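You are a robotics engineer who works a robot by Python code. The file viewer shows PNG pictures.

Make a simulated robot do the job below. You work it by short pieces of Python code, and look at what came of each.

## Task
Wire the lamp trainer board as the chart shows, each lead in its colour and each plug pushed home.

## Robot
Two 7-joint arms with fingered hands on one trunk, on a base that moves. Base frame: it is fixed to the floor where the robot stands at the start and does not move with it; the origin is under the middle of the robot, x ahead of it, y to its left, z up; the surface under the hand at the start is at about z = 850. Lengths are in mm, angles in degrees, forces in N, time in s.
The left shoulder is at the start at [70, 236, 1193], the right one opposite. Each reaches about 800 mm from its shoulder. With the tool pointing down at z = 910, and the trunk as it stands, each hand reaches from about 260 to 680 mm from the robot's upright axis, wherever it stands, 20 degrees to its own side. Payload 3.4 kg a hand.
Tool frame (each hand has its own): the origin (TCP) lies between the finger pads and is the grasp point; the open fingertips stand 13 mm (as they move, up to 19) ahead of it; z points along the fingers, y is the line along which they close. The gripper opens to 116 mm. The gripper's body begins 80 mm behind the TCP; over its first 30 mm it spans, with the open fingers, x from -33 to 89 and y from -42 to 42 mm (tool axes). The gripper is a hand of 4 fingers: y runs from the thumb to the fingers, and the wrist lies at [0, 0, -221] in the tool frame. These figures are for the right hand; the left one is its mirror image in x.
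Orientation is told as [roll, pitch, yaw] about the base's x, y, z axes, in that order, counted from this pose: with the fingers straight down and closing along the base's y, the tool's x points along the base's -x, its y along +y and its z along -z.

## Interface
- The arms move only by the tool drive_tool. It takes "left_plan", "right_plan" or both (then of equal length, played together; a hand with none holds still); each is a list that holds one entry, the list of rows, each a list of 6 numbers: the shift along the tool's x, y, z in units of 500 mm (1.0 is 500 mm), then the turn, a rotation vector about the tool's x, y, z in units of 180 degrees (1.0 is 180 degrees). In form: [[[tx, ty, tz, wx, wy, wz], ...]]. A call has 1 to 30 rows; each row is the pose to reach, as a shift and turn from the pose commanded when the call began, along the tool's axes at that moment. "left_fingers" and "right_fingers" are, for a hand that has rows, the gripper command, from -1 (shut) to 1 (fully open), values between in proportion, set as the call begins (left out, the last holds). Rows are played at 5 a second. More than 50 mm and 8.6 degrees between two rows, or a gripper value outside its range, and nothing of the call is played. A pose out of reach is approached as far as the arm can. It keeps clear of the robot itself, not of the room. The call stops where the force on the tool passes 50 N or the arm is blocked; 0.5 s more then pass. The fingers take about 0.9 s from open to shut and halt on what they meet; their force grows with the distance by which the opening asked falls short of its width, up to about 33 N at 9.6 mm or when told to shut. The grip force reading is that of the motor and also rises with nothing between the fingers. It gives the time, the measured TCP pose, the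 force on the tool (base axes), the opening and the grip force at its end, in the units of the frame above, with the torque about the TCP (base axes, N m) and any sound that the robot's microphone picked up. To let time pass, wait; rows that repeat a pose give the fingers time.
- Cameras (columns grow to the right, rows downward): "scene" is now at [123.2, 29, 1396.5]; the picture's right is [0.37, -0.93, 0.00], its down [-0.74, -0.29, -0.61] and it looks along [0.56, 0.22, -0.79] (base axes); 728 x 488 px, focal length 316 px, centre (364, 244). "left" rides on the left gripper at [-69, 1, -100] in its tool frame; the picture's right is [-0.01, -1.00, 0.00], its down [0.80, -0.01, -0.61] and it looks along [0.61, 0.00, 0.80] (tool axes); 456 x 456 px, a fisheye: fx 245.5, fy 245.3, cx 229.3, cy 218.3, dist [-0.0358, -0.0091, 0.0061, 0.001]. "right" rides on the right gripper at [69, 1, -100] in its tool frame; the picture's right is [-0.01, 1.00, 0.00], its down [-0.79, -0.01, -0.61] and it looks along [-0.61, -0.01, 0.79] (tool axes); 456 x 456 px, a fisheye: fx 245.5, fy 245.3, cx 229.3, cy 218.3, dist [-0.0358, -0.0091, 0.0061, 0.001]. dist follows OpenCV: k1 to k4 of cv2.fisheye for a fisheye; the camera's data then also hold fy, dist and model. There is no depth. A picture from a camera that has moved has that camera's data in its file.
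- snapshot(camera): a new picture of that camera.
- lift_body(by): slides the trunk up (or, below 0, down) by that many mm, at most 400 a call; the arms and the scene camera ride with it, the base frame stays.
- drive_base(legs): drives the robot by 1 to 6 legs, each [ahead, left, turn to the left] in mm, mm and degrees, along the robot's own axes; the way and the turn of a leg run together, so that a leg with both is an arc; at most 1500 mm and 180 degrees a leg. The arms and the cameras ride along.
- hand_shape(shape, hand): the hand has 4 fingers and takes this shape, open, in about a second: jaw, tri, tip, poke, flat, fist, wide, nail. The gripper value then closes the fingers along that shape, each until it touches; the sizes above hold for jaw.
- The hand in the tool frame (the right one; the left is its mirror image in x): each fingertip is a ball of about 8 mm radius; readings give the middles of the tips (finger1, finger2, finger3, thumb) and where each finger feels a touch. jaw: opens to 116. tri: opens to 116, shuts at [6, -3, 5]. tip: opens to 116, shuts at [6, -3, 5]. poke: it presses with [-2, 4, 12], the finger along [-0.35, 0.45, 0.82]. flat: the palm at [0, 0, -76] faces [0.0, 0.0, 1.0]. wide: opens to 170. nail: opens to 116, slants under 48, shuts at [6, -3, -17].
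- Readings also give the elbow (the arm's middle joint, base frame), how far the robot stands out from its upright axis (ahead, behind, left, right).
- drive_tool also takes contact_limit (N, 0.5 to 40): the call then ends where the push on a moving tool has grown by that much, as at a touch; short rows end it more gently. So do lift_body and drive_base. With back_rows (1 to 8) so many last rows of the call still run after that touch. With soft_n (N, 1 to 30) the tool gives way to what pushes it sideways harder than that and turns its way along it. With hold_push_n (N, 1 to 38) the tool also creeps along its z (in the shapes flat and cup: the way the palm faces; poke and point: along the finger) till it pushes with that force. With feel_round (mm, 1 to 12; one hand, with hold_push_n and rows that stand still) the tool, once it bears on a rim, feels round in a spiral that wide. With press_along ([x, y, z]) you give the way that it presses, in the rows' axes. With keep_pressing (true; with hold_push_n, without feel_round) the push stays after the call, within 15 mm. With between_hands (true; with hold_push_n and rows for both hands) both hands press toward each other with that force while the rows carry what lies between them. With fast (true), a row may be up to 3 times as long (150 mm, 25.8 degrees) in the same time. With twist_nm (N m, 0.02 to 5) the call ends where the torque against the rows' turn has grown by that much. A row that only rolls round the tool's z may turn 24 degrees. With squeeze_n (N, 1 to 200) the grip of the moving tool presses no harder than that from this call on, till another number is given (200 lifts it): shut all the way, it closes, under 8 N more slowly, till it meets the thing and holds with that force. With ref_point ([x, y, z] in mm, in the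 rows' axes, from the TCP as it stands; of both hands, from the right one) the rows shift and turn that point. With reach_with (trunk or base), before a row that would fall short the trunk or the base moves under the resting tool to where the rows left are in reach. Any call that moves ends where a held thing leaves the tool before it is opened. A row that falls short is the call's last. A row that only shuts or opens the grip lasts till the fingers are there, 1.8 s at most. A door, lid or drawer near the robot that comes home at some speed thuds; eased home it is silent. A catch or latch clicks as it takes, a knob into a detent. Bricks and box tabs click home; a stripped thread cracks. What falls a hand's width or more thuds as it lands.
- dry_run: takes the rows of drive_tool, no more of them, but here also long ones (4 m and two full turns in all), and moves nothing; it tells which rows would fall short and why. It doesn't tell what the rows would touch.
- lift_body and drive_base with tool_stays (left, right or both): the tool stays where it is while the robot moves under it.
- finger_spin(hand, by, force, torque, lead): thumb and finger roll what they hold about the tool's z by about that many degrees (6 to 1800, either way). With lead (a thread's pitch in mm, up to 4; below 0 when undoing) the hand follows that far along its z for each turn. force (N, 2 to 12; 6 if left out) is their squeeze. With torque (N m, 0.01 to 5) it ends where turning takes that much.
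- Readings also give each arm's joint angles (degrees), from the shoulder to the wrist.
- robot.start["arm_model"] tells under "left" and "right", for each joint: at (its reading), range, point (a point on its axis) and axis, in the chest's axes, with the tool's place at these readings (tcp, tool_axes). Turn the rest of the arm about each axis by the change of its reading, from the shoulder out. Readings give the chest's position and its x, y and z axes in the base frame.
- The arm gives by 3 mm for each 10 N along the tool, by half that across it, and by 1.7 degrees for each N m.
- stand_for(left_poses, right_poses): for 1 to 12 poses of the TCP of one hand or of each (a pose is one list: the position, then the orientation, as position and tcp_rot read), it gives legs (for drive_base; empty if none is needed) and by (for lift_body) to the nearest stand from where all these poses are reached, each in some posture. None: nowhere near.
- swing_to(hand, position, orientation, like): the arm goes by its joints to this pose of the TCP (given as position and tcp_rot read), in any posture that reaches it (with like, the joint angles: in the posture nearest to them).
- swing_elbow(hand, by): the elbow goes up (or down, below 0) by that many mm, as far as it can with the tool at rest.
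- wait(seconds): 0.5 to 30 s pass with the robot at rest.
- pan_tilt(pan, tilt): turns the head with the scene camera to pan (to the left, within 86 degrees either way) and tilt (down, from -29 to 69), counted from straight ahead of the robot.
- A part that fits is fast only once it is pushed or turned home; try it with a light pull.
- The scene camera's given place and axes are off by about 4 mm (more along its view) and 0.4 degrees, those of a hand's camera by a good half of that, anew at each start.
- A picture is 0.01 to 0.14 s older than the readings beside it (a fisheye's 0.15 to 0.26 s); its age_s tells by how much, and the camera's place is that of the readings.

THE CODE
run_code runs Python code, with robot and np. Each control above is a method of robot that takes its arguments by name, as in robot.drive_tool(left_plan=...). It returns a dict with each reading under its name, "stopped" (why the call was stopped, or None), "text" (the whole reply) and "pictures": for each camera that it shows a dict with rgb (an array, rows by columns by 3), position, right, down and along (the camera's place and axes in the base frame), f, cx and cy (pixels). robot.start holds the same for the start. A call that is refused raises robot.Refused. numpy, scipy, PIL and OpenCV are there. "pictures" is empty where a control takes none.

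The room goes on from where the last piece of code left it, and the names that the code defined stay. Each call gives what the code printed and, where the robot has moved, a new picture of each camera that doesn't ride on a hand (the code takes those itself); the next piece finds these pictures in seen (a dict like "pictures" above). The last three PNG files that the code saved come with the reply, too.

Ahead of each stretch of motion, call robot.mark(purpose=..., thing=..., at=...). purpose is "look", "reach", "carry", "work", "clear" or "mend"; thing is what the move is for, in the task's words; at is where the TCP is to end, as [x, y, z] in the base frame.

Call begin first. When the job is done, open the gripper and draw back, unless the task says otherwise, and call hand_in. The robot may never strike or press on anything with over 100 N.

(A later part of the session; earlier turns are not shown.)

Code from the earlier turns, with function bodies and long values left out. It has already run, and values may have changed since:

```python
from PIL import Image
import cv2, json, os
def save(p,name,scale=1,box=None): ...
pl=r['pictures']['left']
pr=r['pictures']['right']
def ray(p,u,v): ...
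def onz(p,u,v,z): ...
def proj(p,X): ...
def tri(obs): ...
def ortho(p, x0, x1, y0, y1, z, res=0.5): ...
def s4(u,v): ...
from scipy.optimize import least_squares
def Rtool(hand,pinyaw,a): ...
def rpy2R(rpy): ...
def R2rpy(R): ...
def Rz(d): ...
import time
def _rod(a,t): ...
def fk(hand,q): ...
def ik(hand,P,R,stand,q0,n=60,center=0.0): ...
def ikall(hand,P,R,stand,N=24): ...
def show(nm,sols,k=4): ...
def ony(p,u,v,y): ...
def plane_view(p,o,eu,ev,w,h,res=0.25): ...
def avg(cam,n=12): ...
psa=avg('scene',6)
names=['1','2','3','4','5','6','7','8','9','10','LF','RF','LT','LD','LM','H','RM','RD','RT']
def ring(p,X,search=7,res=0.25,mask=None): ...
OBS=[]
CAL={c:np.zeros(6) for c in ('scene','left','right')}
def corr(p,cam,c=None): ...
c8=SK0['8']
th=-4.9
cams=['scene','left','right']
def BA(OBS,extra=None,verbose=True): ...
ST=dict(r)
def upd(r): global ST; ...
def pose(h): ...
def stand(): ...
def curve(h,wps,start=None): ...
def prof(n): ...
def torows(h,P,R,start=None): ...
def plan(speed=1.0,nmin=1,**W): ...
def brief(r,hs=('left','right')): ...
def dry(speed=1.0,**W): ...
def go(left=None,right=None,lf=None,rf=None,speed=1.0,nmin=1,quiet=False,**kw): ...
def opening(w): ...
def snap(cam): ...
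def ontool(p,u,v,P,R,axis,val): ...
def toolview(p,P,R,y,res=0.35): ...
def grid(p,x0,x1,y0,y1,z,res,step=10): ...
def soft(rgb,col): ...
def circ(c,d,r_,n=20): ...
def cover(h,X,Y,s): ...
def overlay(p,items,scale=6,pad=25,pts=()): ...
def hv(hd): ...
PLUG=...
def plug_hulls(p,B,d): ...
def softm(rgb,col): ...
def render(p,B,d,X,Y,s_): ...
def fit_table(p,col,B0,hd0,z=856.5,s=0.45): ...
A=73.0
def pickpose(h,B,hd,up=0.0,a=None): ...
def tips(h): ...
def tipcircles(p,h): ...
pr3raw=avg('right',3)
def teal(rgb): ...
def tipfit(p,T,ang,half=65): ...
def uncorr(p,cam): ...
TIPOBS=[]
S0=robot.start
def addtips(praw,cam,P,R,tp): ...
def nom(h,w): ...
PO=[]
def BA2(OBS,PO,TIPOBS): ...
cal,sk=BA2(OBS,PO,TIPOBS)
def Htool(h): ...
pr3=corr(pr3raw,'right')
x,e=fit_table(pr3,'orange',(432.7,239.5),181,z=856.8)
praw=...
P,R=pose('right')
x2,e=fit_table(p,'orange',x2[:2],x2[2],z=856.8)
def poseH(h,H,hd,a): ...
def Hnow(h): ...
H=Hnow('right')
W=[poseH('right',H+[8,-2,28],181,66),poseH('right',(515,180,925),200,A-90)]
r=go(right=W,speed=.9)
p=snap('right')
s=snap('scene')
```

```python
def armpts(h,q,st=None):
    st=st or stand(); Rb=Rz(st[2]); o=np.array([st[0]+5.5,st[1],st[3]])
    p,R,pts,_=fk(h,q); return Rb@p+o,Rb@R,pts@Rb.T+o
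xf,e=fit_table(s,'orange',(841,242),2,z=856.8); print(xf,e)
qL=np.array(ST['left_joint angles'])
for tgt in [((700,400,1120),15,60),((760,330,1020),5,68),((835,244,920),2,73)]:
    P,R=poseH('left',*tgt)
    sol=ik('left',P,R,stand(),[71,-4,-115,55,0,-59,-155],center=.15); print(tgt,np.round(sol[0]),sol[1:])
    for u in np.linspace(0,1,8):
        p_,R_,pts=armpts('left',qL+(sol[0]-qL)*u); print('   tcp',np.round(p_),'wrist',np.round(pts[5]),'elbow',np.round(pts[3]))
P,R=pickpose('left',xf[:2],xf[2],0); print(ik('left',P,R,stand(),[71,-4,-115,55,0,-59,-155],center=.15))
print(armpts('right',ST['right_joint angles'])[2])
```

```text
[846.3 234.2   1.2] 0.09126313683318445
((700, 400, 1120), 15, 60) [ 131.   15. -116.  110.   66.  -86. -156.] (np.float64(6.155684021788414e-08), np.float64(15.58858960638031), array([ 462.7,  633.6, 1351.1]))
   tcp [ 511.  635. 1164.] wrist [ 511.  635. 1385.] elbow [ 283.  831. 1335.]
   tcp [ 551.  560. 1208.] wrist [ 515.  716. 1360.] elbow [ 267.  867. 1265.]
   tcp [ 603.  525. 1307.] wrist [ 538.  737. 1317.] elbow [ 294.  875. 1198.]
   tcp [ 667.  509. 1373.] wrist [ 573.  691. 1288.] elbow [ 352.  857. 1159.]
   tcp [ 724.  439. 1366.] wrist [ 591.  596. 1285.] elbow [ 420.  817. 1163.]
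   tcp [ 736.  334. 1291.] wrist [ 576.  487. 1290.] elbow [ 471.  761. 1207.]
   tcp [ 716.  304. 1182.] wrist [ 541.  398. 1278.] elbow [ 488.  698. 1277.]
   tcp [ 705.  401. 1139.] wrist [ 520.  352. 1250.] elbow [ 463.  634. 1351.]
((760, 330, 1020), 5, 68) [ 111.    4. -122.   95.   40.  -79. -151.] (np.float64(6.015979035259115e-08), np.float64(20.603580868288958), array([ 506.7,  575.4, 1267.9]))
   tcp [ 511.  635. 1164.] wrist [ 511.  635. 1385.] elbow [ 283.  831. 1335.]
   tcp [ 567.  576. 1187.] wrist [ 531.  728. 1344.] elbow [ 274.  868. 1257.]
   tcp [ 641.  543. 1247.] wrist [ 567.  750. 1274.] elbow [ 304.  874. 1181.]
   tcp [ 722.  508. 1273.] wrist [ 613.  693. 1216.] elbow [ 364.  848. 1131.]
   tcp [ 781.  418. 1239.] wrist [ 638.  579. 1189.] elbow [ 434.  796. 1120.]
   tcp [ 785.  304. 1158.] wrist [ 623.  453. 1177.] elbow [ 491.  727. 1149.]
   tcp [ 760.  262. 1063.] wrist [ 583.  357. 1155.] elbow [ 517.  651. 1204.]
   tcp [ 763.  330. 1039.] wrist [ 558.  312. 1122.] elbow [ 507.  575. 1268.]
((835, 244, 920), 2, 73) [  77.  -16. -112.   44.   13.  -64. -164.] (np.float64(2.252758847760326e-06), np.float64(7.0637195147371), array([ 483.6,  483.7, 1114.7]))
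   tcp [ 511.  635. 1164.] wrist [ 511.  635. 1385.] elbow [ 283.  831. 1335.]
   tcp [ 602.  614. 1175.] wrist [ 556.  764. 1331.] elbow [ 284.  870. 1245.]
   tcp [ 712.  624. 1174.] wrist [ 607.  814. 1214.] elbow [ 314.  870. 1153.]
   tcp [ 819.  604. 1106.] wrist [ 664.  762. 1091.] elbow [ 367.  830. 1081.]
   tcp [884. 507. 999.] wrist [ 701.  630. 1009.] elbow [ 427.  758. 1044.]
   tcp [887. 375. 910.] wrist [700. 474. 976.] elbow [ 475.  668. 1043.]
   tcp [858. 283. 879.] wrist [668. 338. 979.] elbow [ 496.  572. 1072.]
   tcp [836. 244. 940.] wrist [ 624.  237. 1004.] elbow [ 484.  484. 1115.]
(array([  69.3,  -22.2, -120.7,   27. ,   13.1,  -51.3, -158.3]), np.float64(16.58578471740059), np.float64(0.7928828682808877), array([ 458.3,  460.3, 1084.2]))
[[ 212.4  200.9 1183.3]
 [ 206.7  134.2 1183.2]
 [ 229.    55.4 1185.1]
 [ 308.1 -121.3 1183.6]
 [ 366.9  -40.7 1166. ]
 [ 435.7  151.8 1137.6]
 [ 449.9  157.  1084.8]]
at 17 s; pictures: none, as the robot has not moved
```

```python
for st in [(170,280,-5,1183),(175,250,-5,1183),(185,280,-5,1183),(175,280,-5,1140)]:
    P,R=pickpose('left',xf[:2],xf[2],0); a=ik('left',P,R,st,[71,-4,-115,55,0,-59,-155],center=.15)
    b=ik('right',*pose('right'),st,ST['right_joint angles'],center=.15)
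    print(st,np.round(a[0]),np.round(a[1:3]),a[3],'|',np.round(b[0]),np.round(b[1:3]))
st=(175,265,-5,1183)
P,R=poseH('left',(790,265,985),3,70)
sol=ik('left',P,R,st,[90,0,-120,80,20,-70,-150],center=.15); print(np.round(sol[0]),sol[1:])
for u in np.linspace(0,1,10):
    p_,R_,pts=armpts('left',qL+(sol[0]-qL)*u,st); print('   tcp',np.round(p_),'wrist',np.round(pts[5]),'elbow',np.round(pts[3]))
```

```text
(170, 280, -5, 1183) [  74.    1. -116.   61.    4.  -65. -154.] [ 0. 18.] [ 520.1  463.8 1096.5] | [ 86.  44. -97. 141.  65. -81. -16.] [0. 3.]
(175, 250, -5, 1183) [  76.    7. -118.   69.    3.  -67. -152.] [ 0. 20.] [ 531.1  463.6 1104.8] | [  89.   36. -100.  138.   66.  -81.  -10.] [0. 6.]
(185, 280, -5, 1183) [  75.    2. -117.   65.    4.  -68. -153.] [ 0. 19.] [ 537.   470.  1099.3] | [ 86.  44. -98. 144.  64. -82. -13.] [0. 0.]
(175, 280, -5, 1140) [  83.    3. -119.   70.   11.  -68. -154.] [ 0. 18.] [ 536.7  473.8 1093.1] | [ 96.  45. -96. 143.  76. -81. -15.] [0. 1.]
[ 106.   13. -125.  102.   27.  -78. -149.] (np.float64(3.087227328699741e-08), np.float64(21.953270387352717), array([ 536.4,  508.5, 1241.7]))
   tcp [ 533.  523. 1163.] wrist [ 532.  523. 1385.] elbow [ 305.  720. 1335.]
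   tcp [ 574.  479. 1166.] wrist [ 547.  596. 1353.] elbow [ 295.  749. 1280.]
   tcp [ 627.  444. 1199.] wrist [ 569.  632. 1300.] elbow [ 305.  763. 1221.]
   tcp [ 686.  422. 1229.] wrist [ 598.  624. 1244.] elbow [ 335.  760. 1170.]
   tcp [ 744.  390. 1234.] wrist [ 627.  575. 1198.] elbow [ 379.  740. 1135.]
   tcp [ 788.  332. 1205.] wrist [ 645.  497. 1167.] elbow [ 429.  707. 1120.]
   tcp [ 805.  258. 1149.] wrist [ 642.  408. 1148.] elbow [ 477.  664. 1128.]
   tcp [ 796.  204. 1077.] wrist [ 622.  330. 1130.] elbow [ 514.  614. 1154.]
   tcp [ 786.  205. 1015.] wrist [ 597.  276. 1106.] elbow [ 534.  561. 1195.]
   tcp [ 792.  265. 1004.] wrist [ 584.  254. 1080.] elbow [ 536.  509. 1242.]
at 17 s; pictures: none, as the robot has not moved
```

```python
def drive_to(x,y,hd=-5.0,**kw):
    st=stand(); d=Rz(-st[2])@np.array([x-st[0],y-st[1],0]); t=hd-st[2]
    if abs(t)<1.0: t=0.0
    d=Rz(-t/2)@d
    r=upd(robot.drive_base(legs=[[float(d[0]),float(d[1]),float(t)]],**kw)); print('stand',np.round(stand(),1),r['stopped']); return r
P,R=poseH('left',(790,265,985),3,70)
robot.mark(purpose="reach", thing="orange lead, far plug", at=list(map(float,pickpose('left',xf[:2],xf[2])[0])))
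r=drive_to(172,265,tool_stays='right'); brief(r)
sol=ik('left',P,R,stand(),[100,10,-122,98,25,-76,-149],center=.1)
r=upd(robot.swing_to(hand='left',position=list(map(float,P)),orientation=list(map(float,R2rpy(R))),like=list(map(float,sol[0])))); brief(r)
p=snap('left'); save(p,'l.png',2)
```

```text
stand [ 173.1  265.4   -5.  1184.7] None
left [533.5, 525.0, 1160.7] [-0.1, 0.1, -5.0] F [0.3, 0.0, 0.3] w 116.0 g 0.2 q [3.0, 120.0, 26.0, 121.0, -49.0, 96.0, -50.0]
right [495.3, 173.4, 924.3] [0.1, -15.8, 19.4] F [0.1, -0.4, 0.0] w 2.6 g 33.1 q [91.0, 40.0, -102.0, 140.0, 66.0, -79.0, -11.0]
t 20.4 stopped None chest [178.6, 265.4, 1184.7] ['right_touch: [-, [-18.8, 6.8, 4.0], [-18.9, -7.2, 4.7], -]']
left [792.0, 264.3, 1004.4] [0.0, -70.0, 3.1] F [-0.5, -0.1, -0.2] w 116.1 g 0.0 q [104.0, 14.0, -124.0, 102.0, 26.0, -79.0, -150.0]
right [494.9, 172.7, 924.3] [0.1, -15.8, 19.3] F [-0.7, 0.1, 0.4] w 2.6 g 32.6 q [91.0, 40.0, -102.0, 140.0, 66.0, -79.0, -11.0]
t 24.7 stopped None chest [178.3, 264.4, 1185.0] ['right_touch: [-, [-18.5, 6.7, 3.6], [-19.2, -7.0, 3.8], -]']
at 25 s; pictures: scene, l.png
```

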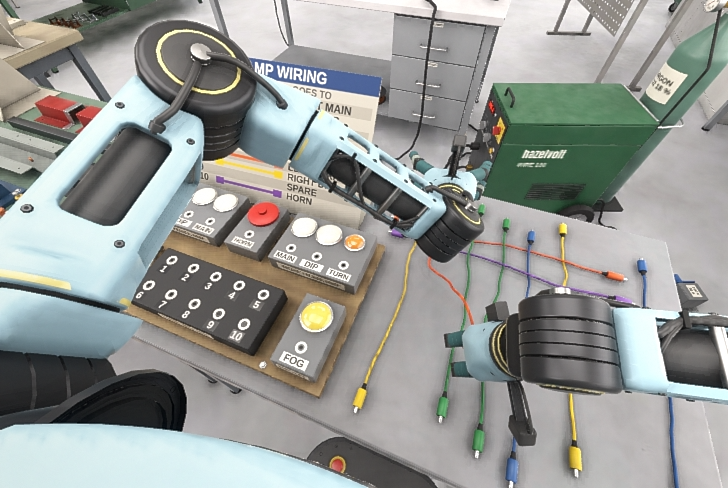

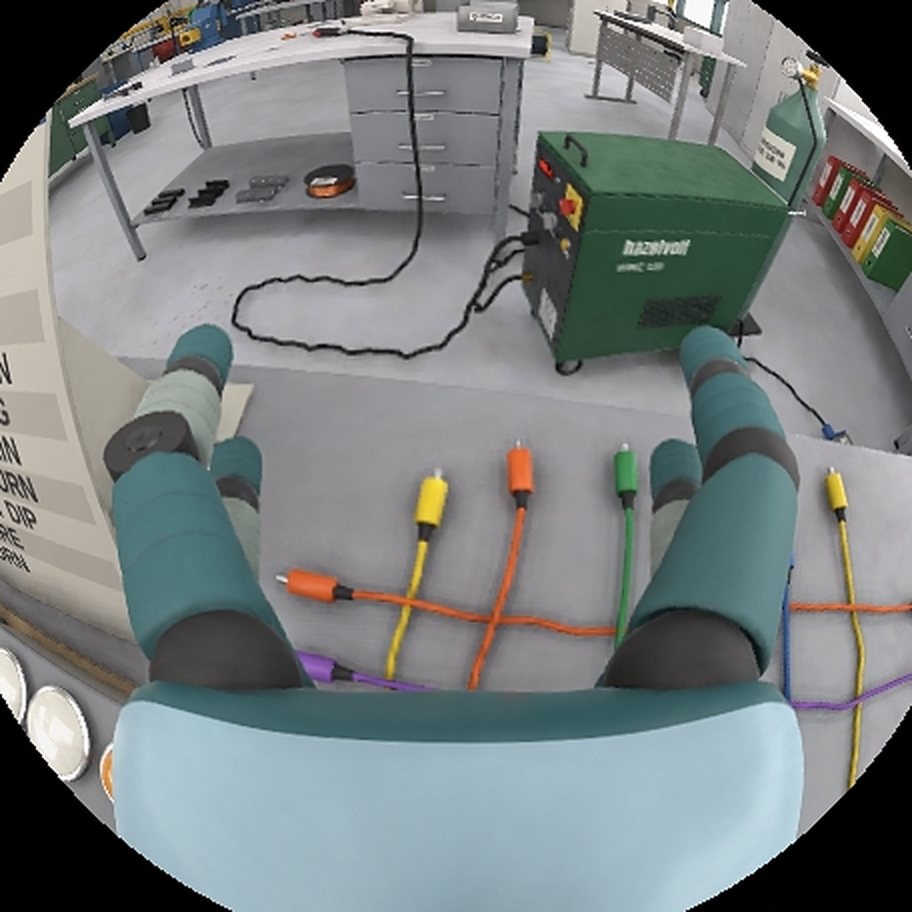

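```python
ZP=856.8
x,e=fit_table(p,'orange',xf[:2],xf[2],z=ZP); print(x,e, fit_table(p,'yellow',(823.5,282),-5,z=ZP), sk['Y1f']-13*hv(-5))
def relp(h,x):
    H=Hnow(h); d=hv(x[2]); n=np.array([-d[1],d[0],0]); v=H-np.r_[x[:2],ZP]
    P,R=pose(h); hd=np.degrees(np.arctan2(R[1,2],R[0,2]))
    return 'back %.1f side %.1f up %.1f dyaw %.1f'%(v@d,v@n,v[2],(hd-x[2]+180)%360-180)
r=go(left=[pickpose('left',x[:2],x[2],20)],lf=opening(25),speed=.8)
p=snap('left'); x,e=fit_table(p,'orange',x[:2],x[2],z=ZP); print(x,e,relp('left',x))
Image.fromarray(overlay(p,[(np.r_[x[:2],ZP],hv(x[2]))],pad=10,pts=tipcircles(p,'left'))).save('a.png')
```

```text
[848.  230.5   3. ] 0.07454015743932269 (array([825.5, 282.5,  -6.5]), 0.06898850782010024) [823.8 283.1 856.8]
left [853.2, 232.1, 899.2] [0.0, -72.9, 2.6] F [-0.4, 0.2, -0.7] w 24.2 g 0.0 q [86.0, -1.0, -129.0, 68.0, 16.0, -67.0, -146.0]
t 26.5 stopped None chest [178.4, 264.1, 1185.0] ['right_touch: [-, [-19.4, 6.4, 3.9], [-18.9, -7.8, 3.7], -]', "left joints allow a turn about the tool's z of: [30.0, -360.0]"]
[848.4 231.4   3. ] 0.10593253290623705 back 3.8 side 0.5 up 22.8 dyaw -0.4
at 27 s; pictures: scene, a.png
```

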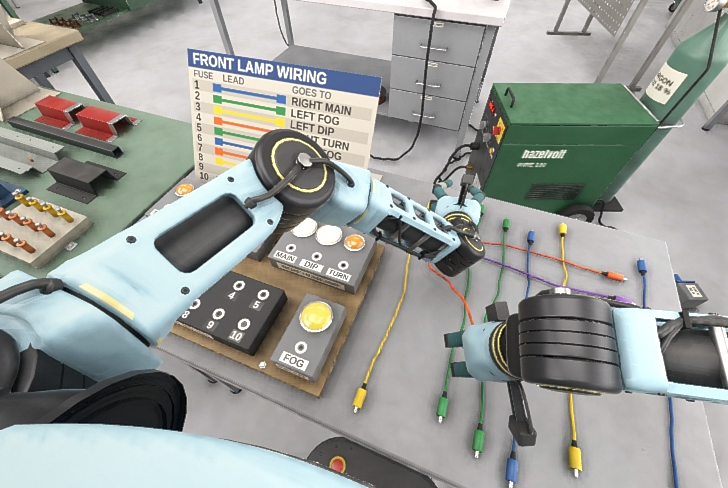

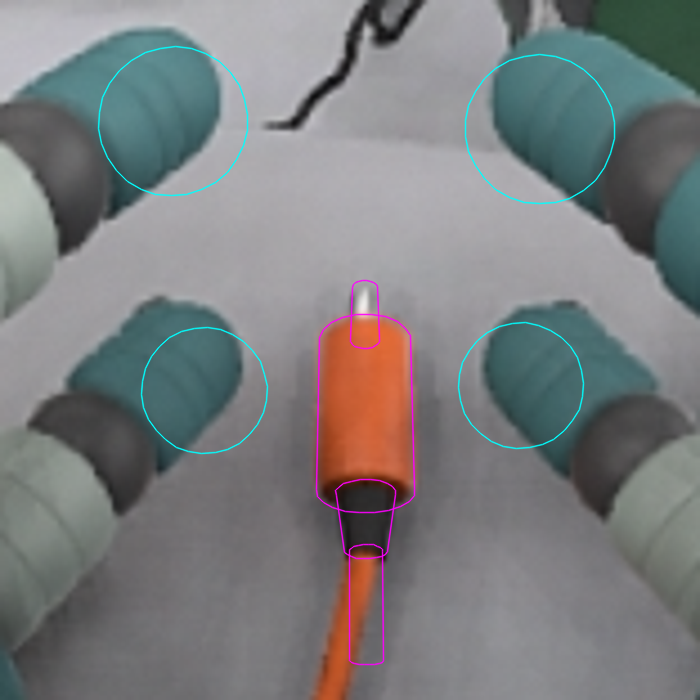

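```python
p_old=p
time.sleep(0.4)
rr_=robot.snapshot(camera='left'); print(rr_['text'],rr_.get('taken')); p=corr(rr_['pictures']['left'],'left')
print(ST['left_fingertips'],p['age_s'],np.abs(p['rgb'].astype(float)-p_old['rgb']).mean())
x,e=fit_table(p,'orange',x[:2],x[2],z=ZP); print(x,e,relp('left',x))
Image.fromarray(overlay(p,[(np.r_[x[:2],ZP],hv(x[2]))],pad=10,pts=tipcircles(p,'left'))).save('a.png')
Image.fromarray(np.hstack([cv2.resize(q['rgb'][120:340,110:350],None,fx=3,fy=3,interpolation=cv2.INTER_CUBIC) for q in (p,pr3)])).save('b.png')
```

```text
taken 
[[-19.1, 20.2, 4.1], [19.3, 20.0, 4.2], [18.9, -20.1, 5.0], [-18.3, -18.8, 4.1]] 0.2 7.270899058684724
[848.4 231.4   3. ] 0.10494547133951253 back 3.8 side 0.5 up 22.8 dyaw -0.4
at 27 s; pictures: a.png, b.png
```

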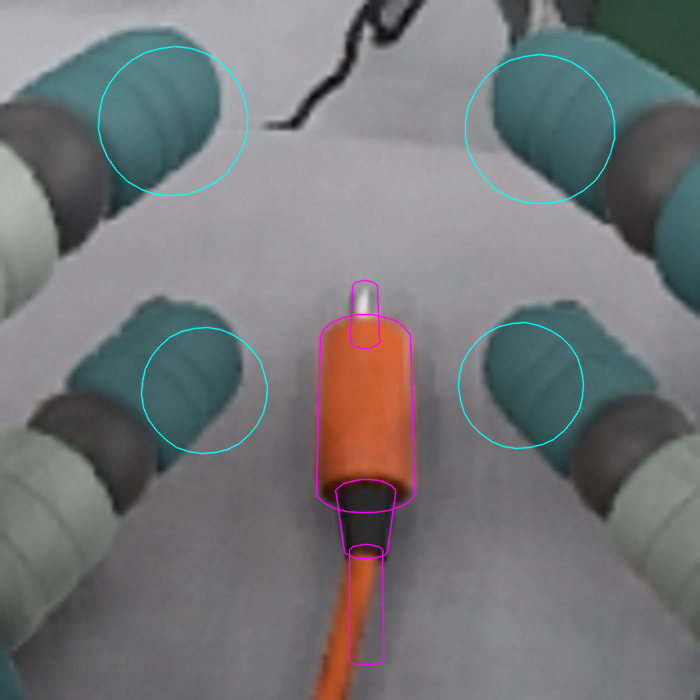

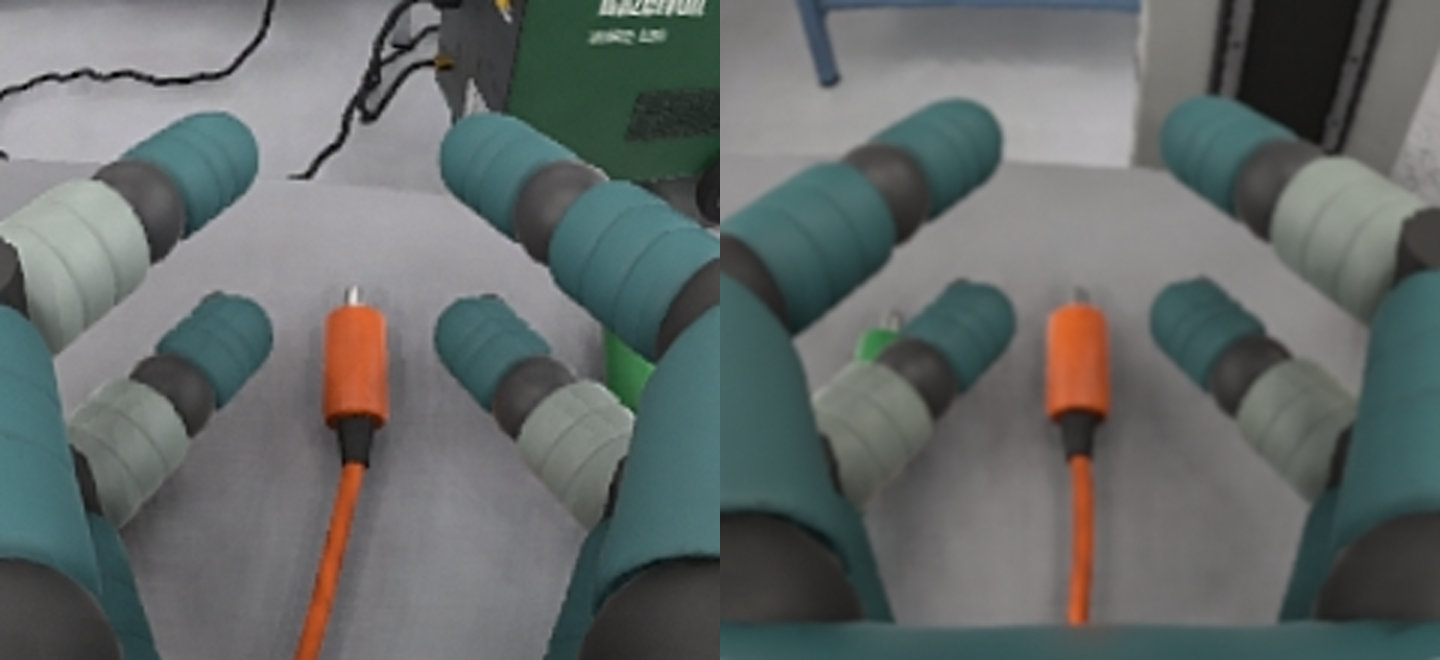

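```python
def mount(p,P,R): return R.T@(p['position']-P), R.T@np.stack([p['right'],p['down'],p['along']],1)
np.set_printoptions(precision=3)
print(mount(rr_['pictures']['left'],*pose('left')))
print(mount(pl,np.array(S0['left_position']),rpy2R(S0['left_tcp_rot'])))
print(mount(robot.snapshot(camera='right')['pictures']['right'],*pose('right')))
print(mount(pr,np.array(S0['right_position']),rpy2R(S0['right_tcp_rot'])))
np.set_printoptions(precision=1)
P,R=pose('left')
for t in nom('left',29.5):
    T=P+R@np.array(t); uv=proj(p,T)[0]; print(t,uv,tipfit(p,T,-25 if uv[0]<229 else -155))
for o in TIPOBS: print(o[1],o[3],proj(corr(o[0],o[1]),o[2]))
```

```text
(array([-71.467,   1.668, -99.619]), array([[-0.009,  0.793,  0.609],
       [-1.   , -0.007, -0.006],
       [-0.   , -0.609,  0.793]]))
(array([ -68.623,    1.3  , -101.32 ]), array([[-0.01 ,  0.795,  0.606],
       [-1.   , -0.008, -0.005],
       [ 0.001, -0.606,  0.795]]))
(array([  69.272,    0.586, -100.04 ]), array([[-0.01 , -0.794, -0.608],
       [ 1.   , -0.009, -0.004],
       [-0.002, -0.608,  0.794]]))
(array([ 70.372,  -0.423, -98.977]), array([[-0.007, -0.794, -0.608],
       [ 1.   , -0.005, -0.006],
       [ 0.002, -0.608,  0.794]]))
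[19, 22.75, 4.8] [187.4 236.4] (array([187. , 231.6]), np.float64(0.14063149846865233))
[19, -22.75, 4.8] [267.2 236.8] (array([267.7, 231.9]), np.float64(0.1265723287108251))
[-19, 22.75, 4.8] [180.1 177.1] (array([180.1, 172.3]), np.float64(0.1331074295369555))
[-19, -22.75, 4.8] [274.9 177.6] (array([271.5, 172.5]), np.float64(0.2770497288090913))
left [117.8 230.6] [[118.3 230.2]]
left [102.1 176.3] [[101.9 174.7]]
left [353.6 177.3] [[352.7 176. ]]
right [352.5 170.8] [[354.6 171.8]]
right [106.6 173.4] [[107.4 173.2]]
right [338.  225.4] [[338.7 226.9]]
right [271.6 166.9] [[269.9 166.4]]
right [187.9 167.6] [[187.4 167.2]]
right [266.1 226.5] [[264.4 226.9]]
right [194.4 226.9] [[194.2 227.4]]
at 27 s; pictures: none, as the robot has not moved
```

```python
def orth(M): U,_,Vt=np.linalg.svd(M); return U@Vt
MNT={'left':(np.array([-69.,1,-100]),orth(np.array([[-.0095,.794,.6075],[-1,-.0075,-.0055],[.0005,-.6075,.794]]))),
     'right':(np.array([69.,1,-100]),orth(np.array([[-.0085,-.794,-.608],[1,-.007,-.005],[0,-.608,.794]])))}
def mounted(praw,h,P,R):
    q=dict(praw); q['position']=P+R@MNT[h][0]; q['right'],q['down'],q['along']=(R@MNT[h][1]).T; return q
EST={}
def pose_read(h): return np.array(ST[h+'_position'],float), rpy2R(ST[h+'_tcp_rot'])
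def pose(h):
    e=EST.get(h)
    if e and e[0]==(tuple(ST[h+'_position']),tuple(ST[h+'_tcp_rot'])): return e[1].copy(),e[2].copy()
    return pose_read(h)
def snapraw(cam,n=2):
    ps_=[robot.snapshot(camera=cam)['pictures'][cam] for _ in range(n)]
    q=dict(ps_[0]); q['rgb']=np.mean([a['rgb'] for a in ps_],0).round().astype(np.uint8)
    if cam=='scene': return q
    P,R=pose_read(cam); Rc=orth(np.stack([q['right'],q['down'],q['along']],1))@MNT[cam][1].T
    R=orth(R+Rc); P=(P+q['position']-R@MNT[cam][0])/2
    EST[cam]=((tuple(ST[cam+'_position']),tuple(ST[cam+'_tcp_rot'])),P,R)
    return mounted(q,cam,P,R)
def snap(cam,n=2): return corr(snapraw(cam,n),cam)
I3=np.eye(3); Z3=np.zeros(3)
TIPOBS=[]
addtips(mounted(pl,'left',Z3,I3),'left',Z3,I3,nom('left',116))
addtips(mounted(pr,'right',Z3,I3),'right',Z3,I3,nom('right',115.8))
addtips(mounted(pr3raw,'right',Z3,I3),'right',Z3,I3,nom('right',24.2))
pl3raw=snapraw('left')
addtips(mounted(pl3raw,'left',Z3,I3),'left',Z3,I3,nom('left',29))
for n in ('Y1f','G1f'):
    q=corr(pl3raw,'left')
    x_,e=fit_table(q,PLUG[n][0],sk[n][:2]-13*hv(-4)[:2],-4,z=ZP); print(n,x_,e)
import inspect
def BA2(OBS,PO,TIPOBS,sv=0.9):
    vids=list({id(o[0]):0 for o in OBS+PO}); pn=list({o[2]:0 for o in PO})
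    lay={**{str(i+1):(58,100-50*i) for i in range(5)},**{str(i+6):(0,100-50*i) for i in range(5)},'LF':(0,205),'RF':(0,-205),'H':(164,0),'LM':(164,95),'LD':(164,150),'LT':(164,205),'RM':(164,-95),'RD':(164,-150),'RT':(164,-205)}
    def unpack(x):
        cal={c:x[6*i:6*i+6] for i,c in enumerate(cams)}
        bx,by,bt,zf,zp=x[18:23]
        Rb=Rz(bt); sk={n:np.array([bx,by,0])+Rb@np.array([*lay[n],zf]) for n in lay}
        for i,n in enumerate(pn): sk[n]=np.r_[x[23+2*i:25+2*i],zp]
        return cal,sk,x[23+2*len(pn):].reshape(-1,6)
    def f(x):
        cal,sk,dv=unpack(x); res=[]; cache={}
        for o in OBS+PO:
            p,cam,n,uv=o[:4]
            if id(p) not in cache: cache[id(p)]=corr(p,cam,cal[cam]+dv[vids.index(id(p))])
            q=cache[id(p)]; d=np.linalg.norm(sk[n]-q['position'])
            res+=list((proj(q,sk[n])[0]-uv)/np.hypot(0.15 if len(o)==4 else .25,0.2*q['f']/d))
        for p,cam,T,uv in TIPOBS: res+=list((proj(corr(p,cam,cal[cam]),T)[0]-uv)/[1.2,2.0])
        res+=list(cal['scene']/[3,3,4,.3,.3,.3])+list(cal['left']/[1.6,1.6,2.2,.2,.2,.2])+list(cal['right']/[1.6,1.6,2.2,.2,.2,.2])
        res+=list((dv/[sv,sv,sv,.08,.08,.08]).ravel())
        return np.array(res)
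    x0=np.r_[np.zeros(18),c8[0],c8[1],th,900,856.5,np.array([[o[4][:2] for o in PO if o[2]==n][0] for n in pn]).ravel(),np.zeros(6*len(vids))]
    s=least_squares(f,x0,loss='soft_l1',f_scale=2); cal,sk,dv=unpack(s.x)
    print('rms',np.sqrt(np.mean(s.fun**2)),np.round(s.x[18:23],2).tolist()); print({k:np.round(v,2).tolist() for k,v in cal.items()})
    print([np.round(proj(corr(p,cam,cal[cam]),T)[0]-uv,1).tolist() for p,cam,T,uv in TIPOBS])
    return cal,sk
cal,sk=BA2(OBS,PO,TIPOBS); CAL.update(cal); SK={n:sk[n] for n in names}
p=snap('left'); x,e=fit_table(p,'orange',x[:2],x[2],z=ZP); print(x,e,relp('left',x))
```

```text
left [19, 66.0, 4.8] [ 0.5 -1.1] 0.23
left [19, -66.0, 4.8] [ 0.6 -0.9] 1.36
left [-19, 66.0, 4.8] [1.5 0. ] 0.26
left [-19, -66.0, 4.8] [0.6 0.1] 0.19
right [19, 65.9, 4.8] [0.7 2.4] 0.44
right [19, -65.9, 4.8] [1.4 2.7] 0.4
right [-19, 65.9, 4.8] [1.5 1.3] 0.4
right [-19, -65.9, 4.8] [1.1 2.1] 1.7
right [19, 20.1, 4.8] [2.2 2.4] 0.12
right [19, -20.1, 4.8] [0.9 2.3] 0.22
right [-19, 20.1, 4.8] [2.2 1.3] 0.14
right [-19, -20.1, 4.8] [0.5 1.1] 0.17
left [19, 22.5, 4.8] [ 0.5 -1.4] 0.12
left [19, -22.5, 4.8] [ 1.7 -1.4] 0.14
left [-19, 22.5, 4.8] [ 0.9 -0.2] 0.14
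left [-19, -22.5, 4.8] [-1.9 -0.3] 0.31
Y1f [814.2 303.3  78.6] 0.09544218637427708
G1f [ 869.1  189.7 -111.8] 0.32212467018750945
rms 0.4649783833171912 [456.81, 627.8, -4.9, 900.01, 856.71]
{'scene': [4.35, -1.5, 0.42, -0.18, -0.19, 0.17], 'left': [1.87, -1.9, -0.62, -0.09, -0.06, 0.12], 'right': [-0.94, 1.31, -2.9, 0.09, 0.14, 0.1]}
[[0.1, 0.2], [-0.8, -1.0], [-0.5, -0.9], [0.3, -0.6], [-0.5, -1.1], [-0.7, 0.2], [-1.0, -0.4], [0.4, -0.4], [-1.2, 0.3], [0.6, 0.5], [-0.0, 0.4], [-1.4, 0.5], [-0.3, -0.8], [2.2, -0.6]]
[846.7 231.2   3. ] 0.11049068738650755 back 6.0 side 0.8 up 23.9 dyaw -0.4
at 27 s; pictures: none, as the robot has not moved
```

```python
def relv(h,x):
    H=Hnow(h); d=hv(x[2]); n=np.array([-d[1],d[0],0]); v=H-np.r_[x[:2],ZP]; return np.array([v@d,v@n,v[2]])
def shut(h,val=-1.0):
    r=upd(robot.drive_tool(**{h+'_plan':[[[0]*6]],h+'_fingers':val})); return r
def finish_pick(h,col,x,fing=-1.0):
    r=go(**{h:[pickpose(h,x[:2],x[2],0.2)]},nmin=3,contact_limit=4,quiet=True)
    p=snap(h); x,e=fit_table(p,col,x[:2],x[2],z=ZP); v=relv(h,x); print(r['stopped'],x,round(e,2),relp(h,x),ST[h+'_wrist_force'])
    im=overlay(p,[(np.r_[x[:2],ZP],hv(x[2]))],pad=10,pts=tipcircles(p,h))
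    ok=3.4<v[0]<6.6 and abs(v[1])<2.5 and v[2]<3.5 and e<0.2
    if ok:
        r=shut(h,fing); brief(r,[h]); p=snap(h)
        im=np.hstack([im,overlay(p,[(np.r_[x[:2],ZP],hv(x[2]))],pad=10,pts=tipcircles(p,h))])
    Image.fromarray(im).save('a.png'); return ok,x
ok,x=finish_pick('left','orange',x)
```

```text
None [847.3 230.7   2.8] 0.14 back 5.8 side 0.1 up 0.3 dyaw 0.5 [-0.4, 0.1, 1.2]
left [853.8, 230.9, 875.6] [0.5, -73.1, 2.7] F [-1.1, -0.3, 0.8] w 4.9 g 33.0 q [82.0, -3.0, -130.0, 63.0, 15.0, -66.0, -144.0]
t 29.8 stopped None chest [178.3, 264.0, 1185.0] ['left_touch: [-, [18.6, 6.9, 3.9], [19.2, -7.2, 4.3], -]', 'right_touch: [-, [-19.3, 7.2, 3.8], [-19.2, -6.5, 3.8], -]', "left joints allow a turn about the tool's z of: [30.0, -360.0]"]
at 30 s; pictures: scene, a.png
```

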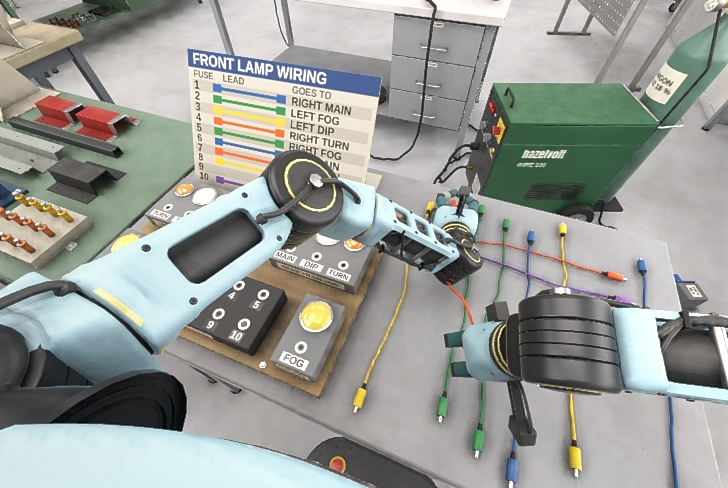

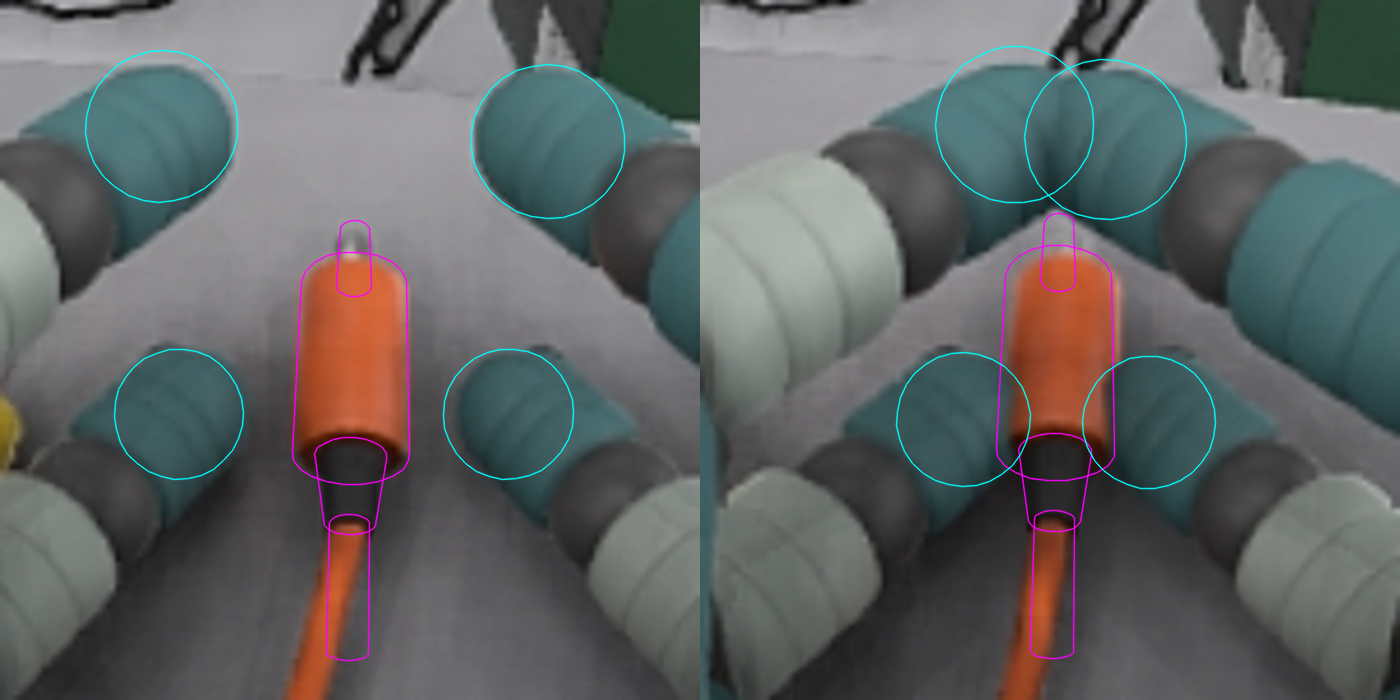

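```python
H=Hnow('left')
WL=[poseH('left',H+[-10,4,32],5,68),poseH('left',(700,350,1000),55,30),poseH('left',SK['4']+[0,0,55],120,A-90)]
WR=[poseH('right',(530,200,960),200,A-90),poseH('right',(570,300,990),200,A-90)]
def simpath(st=None,**W):
    pl_,n=plan(1.0,**W); st=st or stand(); out={}
    for h,(P,R) in pl_.items():
        q=np.array(ST[h+'_joint angles'],float); o=[]
        for p_,r_ in zip(P,R):
            q,e,m,el=ik(h,p_,r_,st,q,n=14,center=.05); o.append((q,e,m,armpts(h,q,st)))
        out[h]=o
        print(h,'max err %.1f min margin %.0f'%(max(a[1] for a in o),min(a[2] for a in o)),'end q',np.round(q),'elbow',np.round(el))
    return out
def segd(a,b,c,d):
    s=np.linspace(0,1,12)[:,None]; return np.min(np.linalg.norm((a+(b-a)*s)[:,None]-(c+(d-c)*s)[None],axis=2))
def caps(h,ap):
    p,R,pts=ap; sx=1 if h=='right' else -1
    return [(pts[3],pts[5],45),(pts[5],p+R@[0,0,-130],35),(p+R@[0,0,-105],p+R@[0,0,-40],55),(p+R@[0,0,-30],p,30),(p+R@[sx*72,0,-108],p+R@[sx*30,0,-115],18)]
def clear(o):
    n=max(len(v) for v in o.values()); ds=[]
    for i in range(n):
        ap={h:(o[h][i][3] if h in o else armpts(h,ST[h+'_joint angles'])) for h in ('left','right')}
        ds.append(min(segd(a,b,c,d)-r1-r2 for a,b,r1 in caps('left',ap['left']) for c,d,r2 in caps('right',ap['right'])))
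    print('clearance',np.round(ds))
o=simpath(left=WL,right=WR); clear(o)
dry(left=WL,right=WR)
for hd in (180,210,240,270): print(hd,ik('right',*poseH('right',SK['RT']+[0,0,21],hd,A-90),stand(),ST['right_joint angles'],center=.1))
```

```text
left max err 0.0 min margin 4 end q [  94.  119.  -97.  140.   95.  -75. -125.] elbow [ 183.  754. 1175.]
right max err 0.0 min margin 5 end q [100.  12. -95. 114.  81. -80. -12.] elbow [ 491.  -32. 1229.]
clearance [ 62.  60.  61.  64.  70.  79.  89.  99. 106. 102. 100. 102. 107. 114. 124. 138. 155. 176. 195. 206.]
20 every row is in reach
left fingertips at the last pose, as now bent (base frame): [[487.0, 601.0, 943.0], [499.0, 567.0, 954.0], [519.0, 578.0, 954.0], [495.0, 606.0, 945.0]]
right fingertips at the last pose, as now bent (base frame): [[534.0, 293.0, 980.0], [566.0, 311.0, 991.0], [574.0, 291.0, 991.0], [537.0, 285.0, 982.0]]
180 (array([ 85. , -17.3, -95.7,  76.4,  69.4, -84.8,   0.6]), np.float64(1.3861455888157676e-07), np.float64(5.733158077654288), array([ 484.8,  107.9, 1160.8]))
210 (array([ 83.8,  -8.1, -94.3,  85.2,  69.5, -77.6, -29.1]), np.float64(4.946214477696222e-08), np.float64(14.884636322890168), array([ 494.6,   65.4, 1154.9]))
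240 (array([ 82.1,  -2.5, -92. ,  85.4,  75.4, -72.3, -65.6]), np.float64(4.00208978667854e-08), np.float64(20.496038225847034), array([ 496.6,   38.8, 1147.1]))
270 (array([  80.7,   -2.7,  -89.5,   77. ,   85.5,  -72.5, -106. ]), np.float64(1.0144297542370005e-07), np.float64(20.287184012599724), array([ 495.8,   39.9, 1142. ]))
at 30 s; pictures: scene
```

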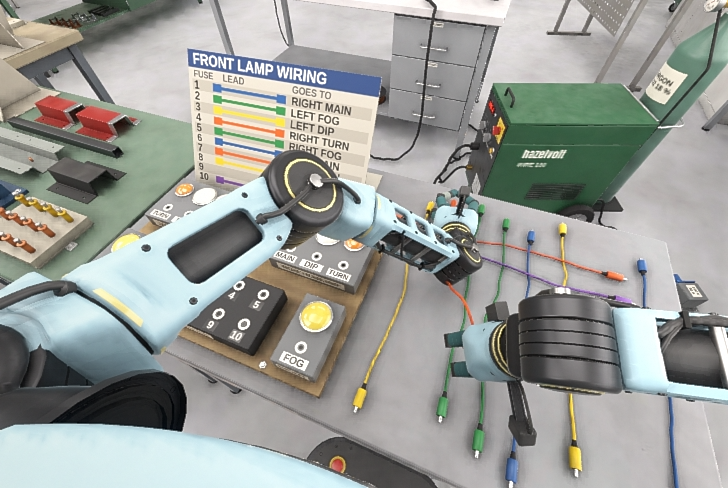

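```python
WL=[poseH('left',H+[-10,4,32],5,68),poseH('left',(700,350,1000),50,30),poseH('left',(560,530,985),90,-5),poseH('left',SK['4']+[0,0,50],102,A-90)]
WR=[poseH('right',(530,200,960),205,A-90),poseH('right',(570,290,990),210,A-90)]
robot.mark(purpose="carry", thing="orange lead to fuse 4", at=list(map(float,WL[-1][0])))
r=go(left=WL,right=WR,speed=.9)
pL=snap('left'); pR=snap('right'); save(pL,'l.png',2); save(pR,'r.png',2)
```

```text
left [503.0, 591.8, 947.6] [0.3, 17.0, 102.3] F [0.3, -0.5, 0.9] w 4.9 g 33.2 q [91.0, 114.0, -96.0, 135.0, 100.0, -77.0, -144.0]
right [552.3, 281.3, 989.8] [0.0, -17.0, 30.0] F [-0.5, -0.6, 0.2] w 2.6 g 32.9 q [97.0, 18.0, -92.0, 117.0, 81.0, -80.0, -24.0]
t 35.0 stopped None chest [178.2, 267.7, 1181.9] ['left_touch: [-, [18.9, 7.2, 4.2], [18.6, -7.1, 4.0], -]', 'right_touch: [-, [-19.3, 6.8, 4.0], [-18.0, -7.2, 4.3], -]', "left joints allow a turn about the tool's z of: [30.0, -310.0]", "right joints allow a turn about the tool's z of: [200.0, -140.0]"]
at 35 s; pictures: scene, l.png, r.png
```

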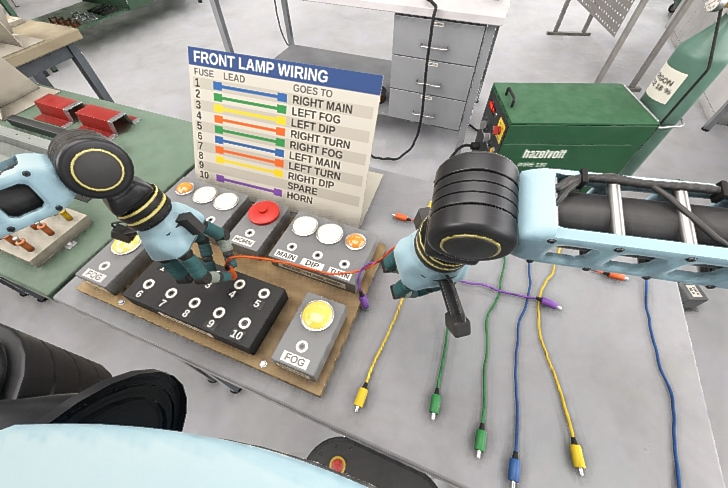

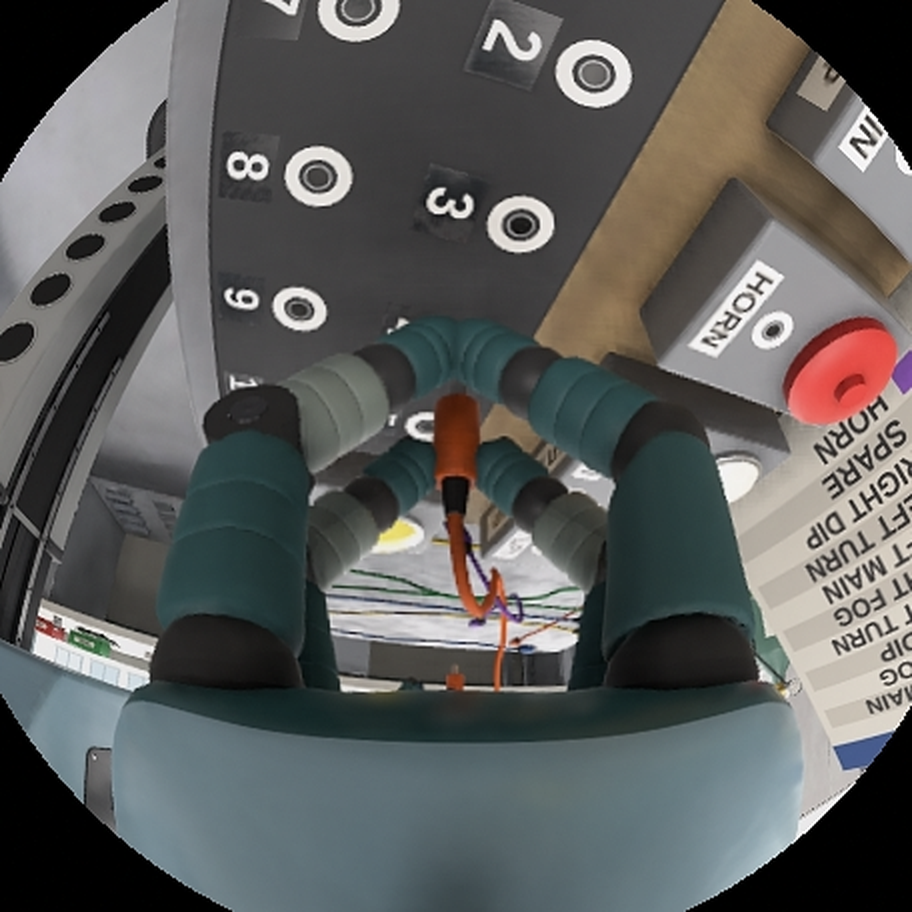

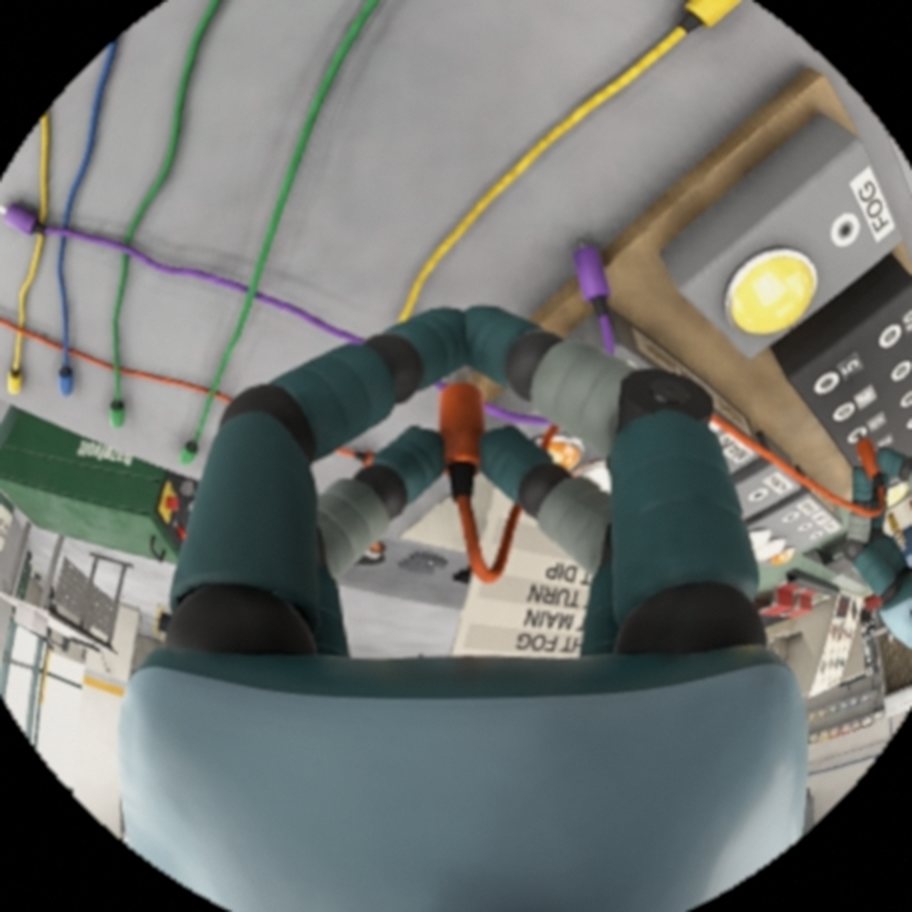

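```python
s=snap('scene',4); save(s,'s.png',5,(200,170,480,370))
save(pL,'l.png',8,(190,180,310,350)); save(pR,'r.png',6,(180,100,380,300))
print(tri([(s,364,303),(pR,590/2,272/2)]))
```

```text
(array([551.7, 355.8, 871.7]), [1.4701916596130609, 1.4701916596129079])
at 35 s; pictures: s.png, l.png, r.png
```

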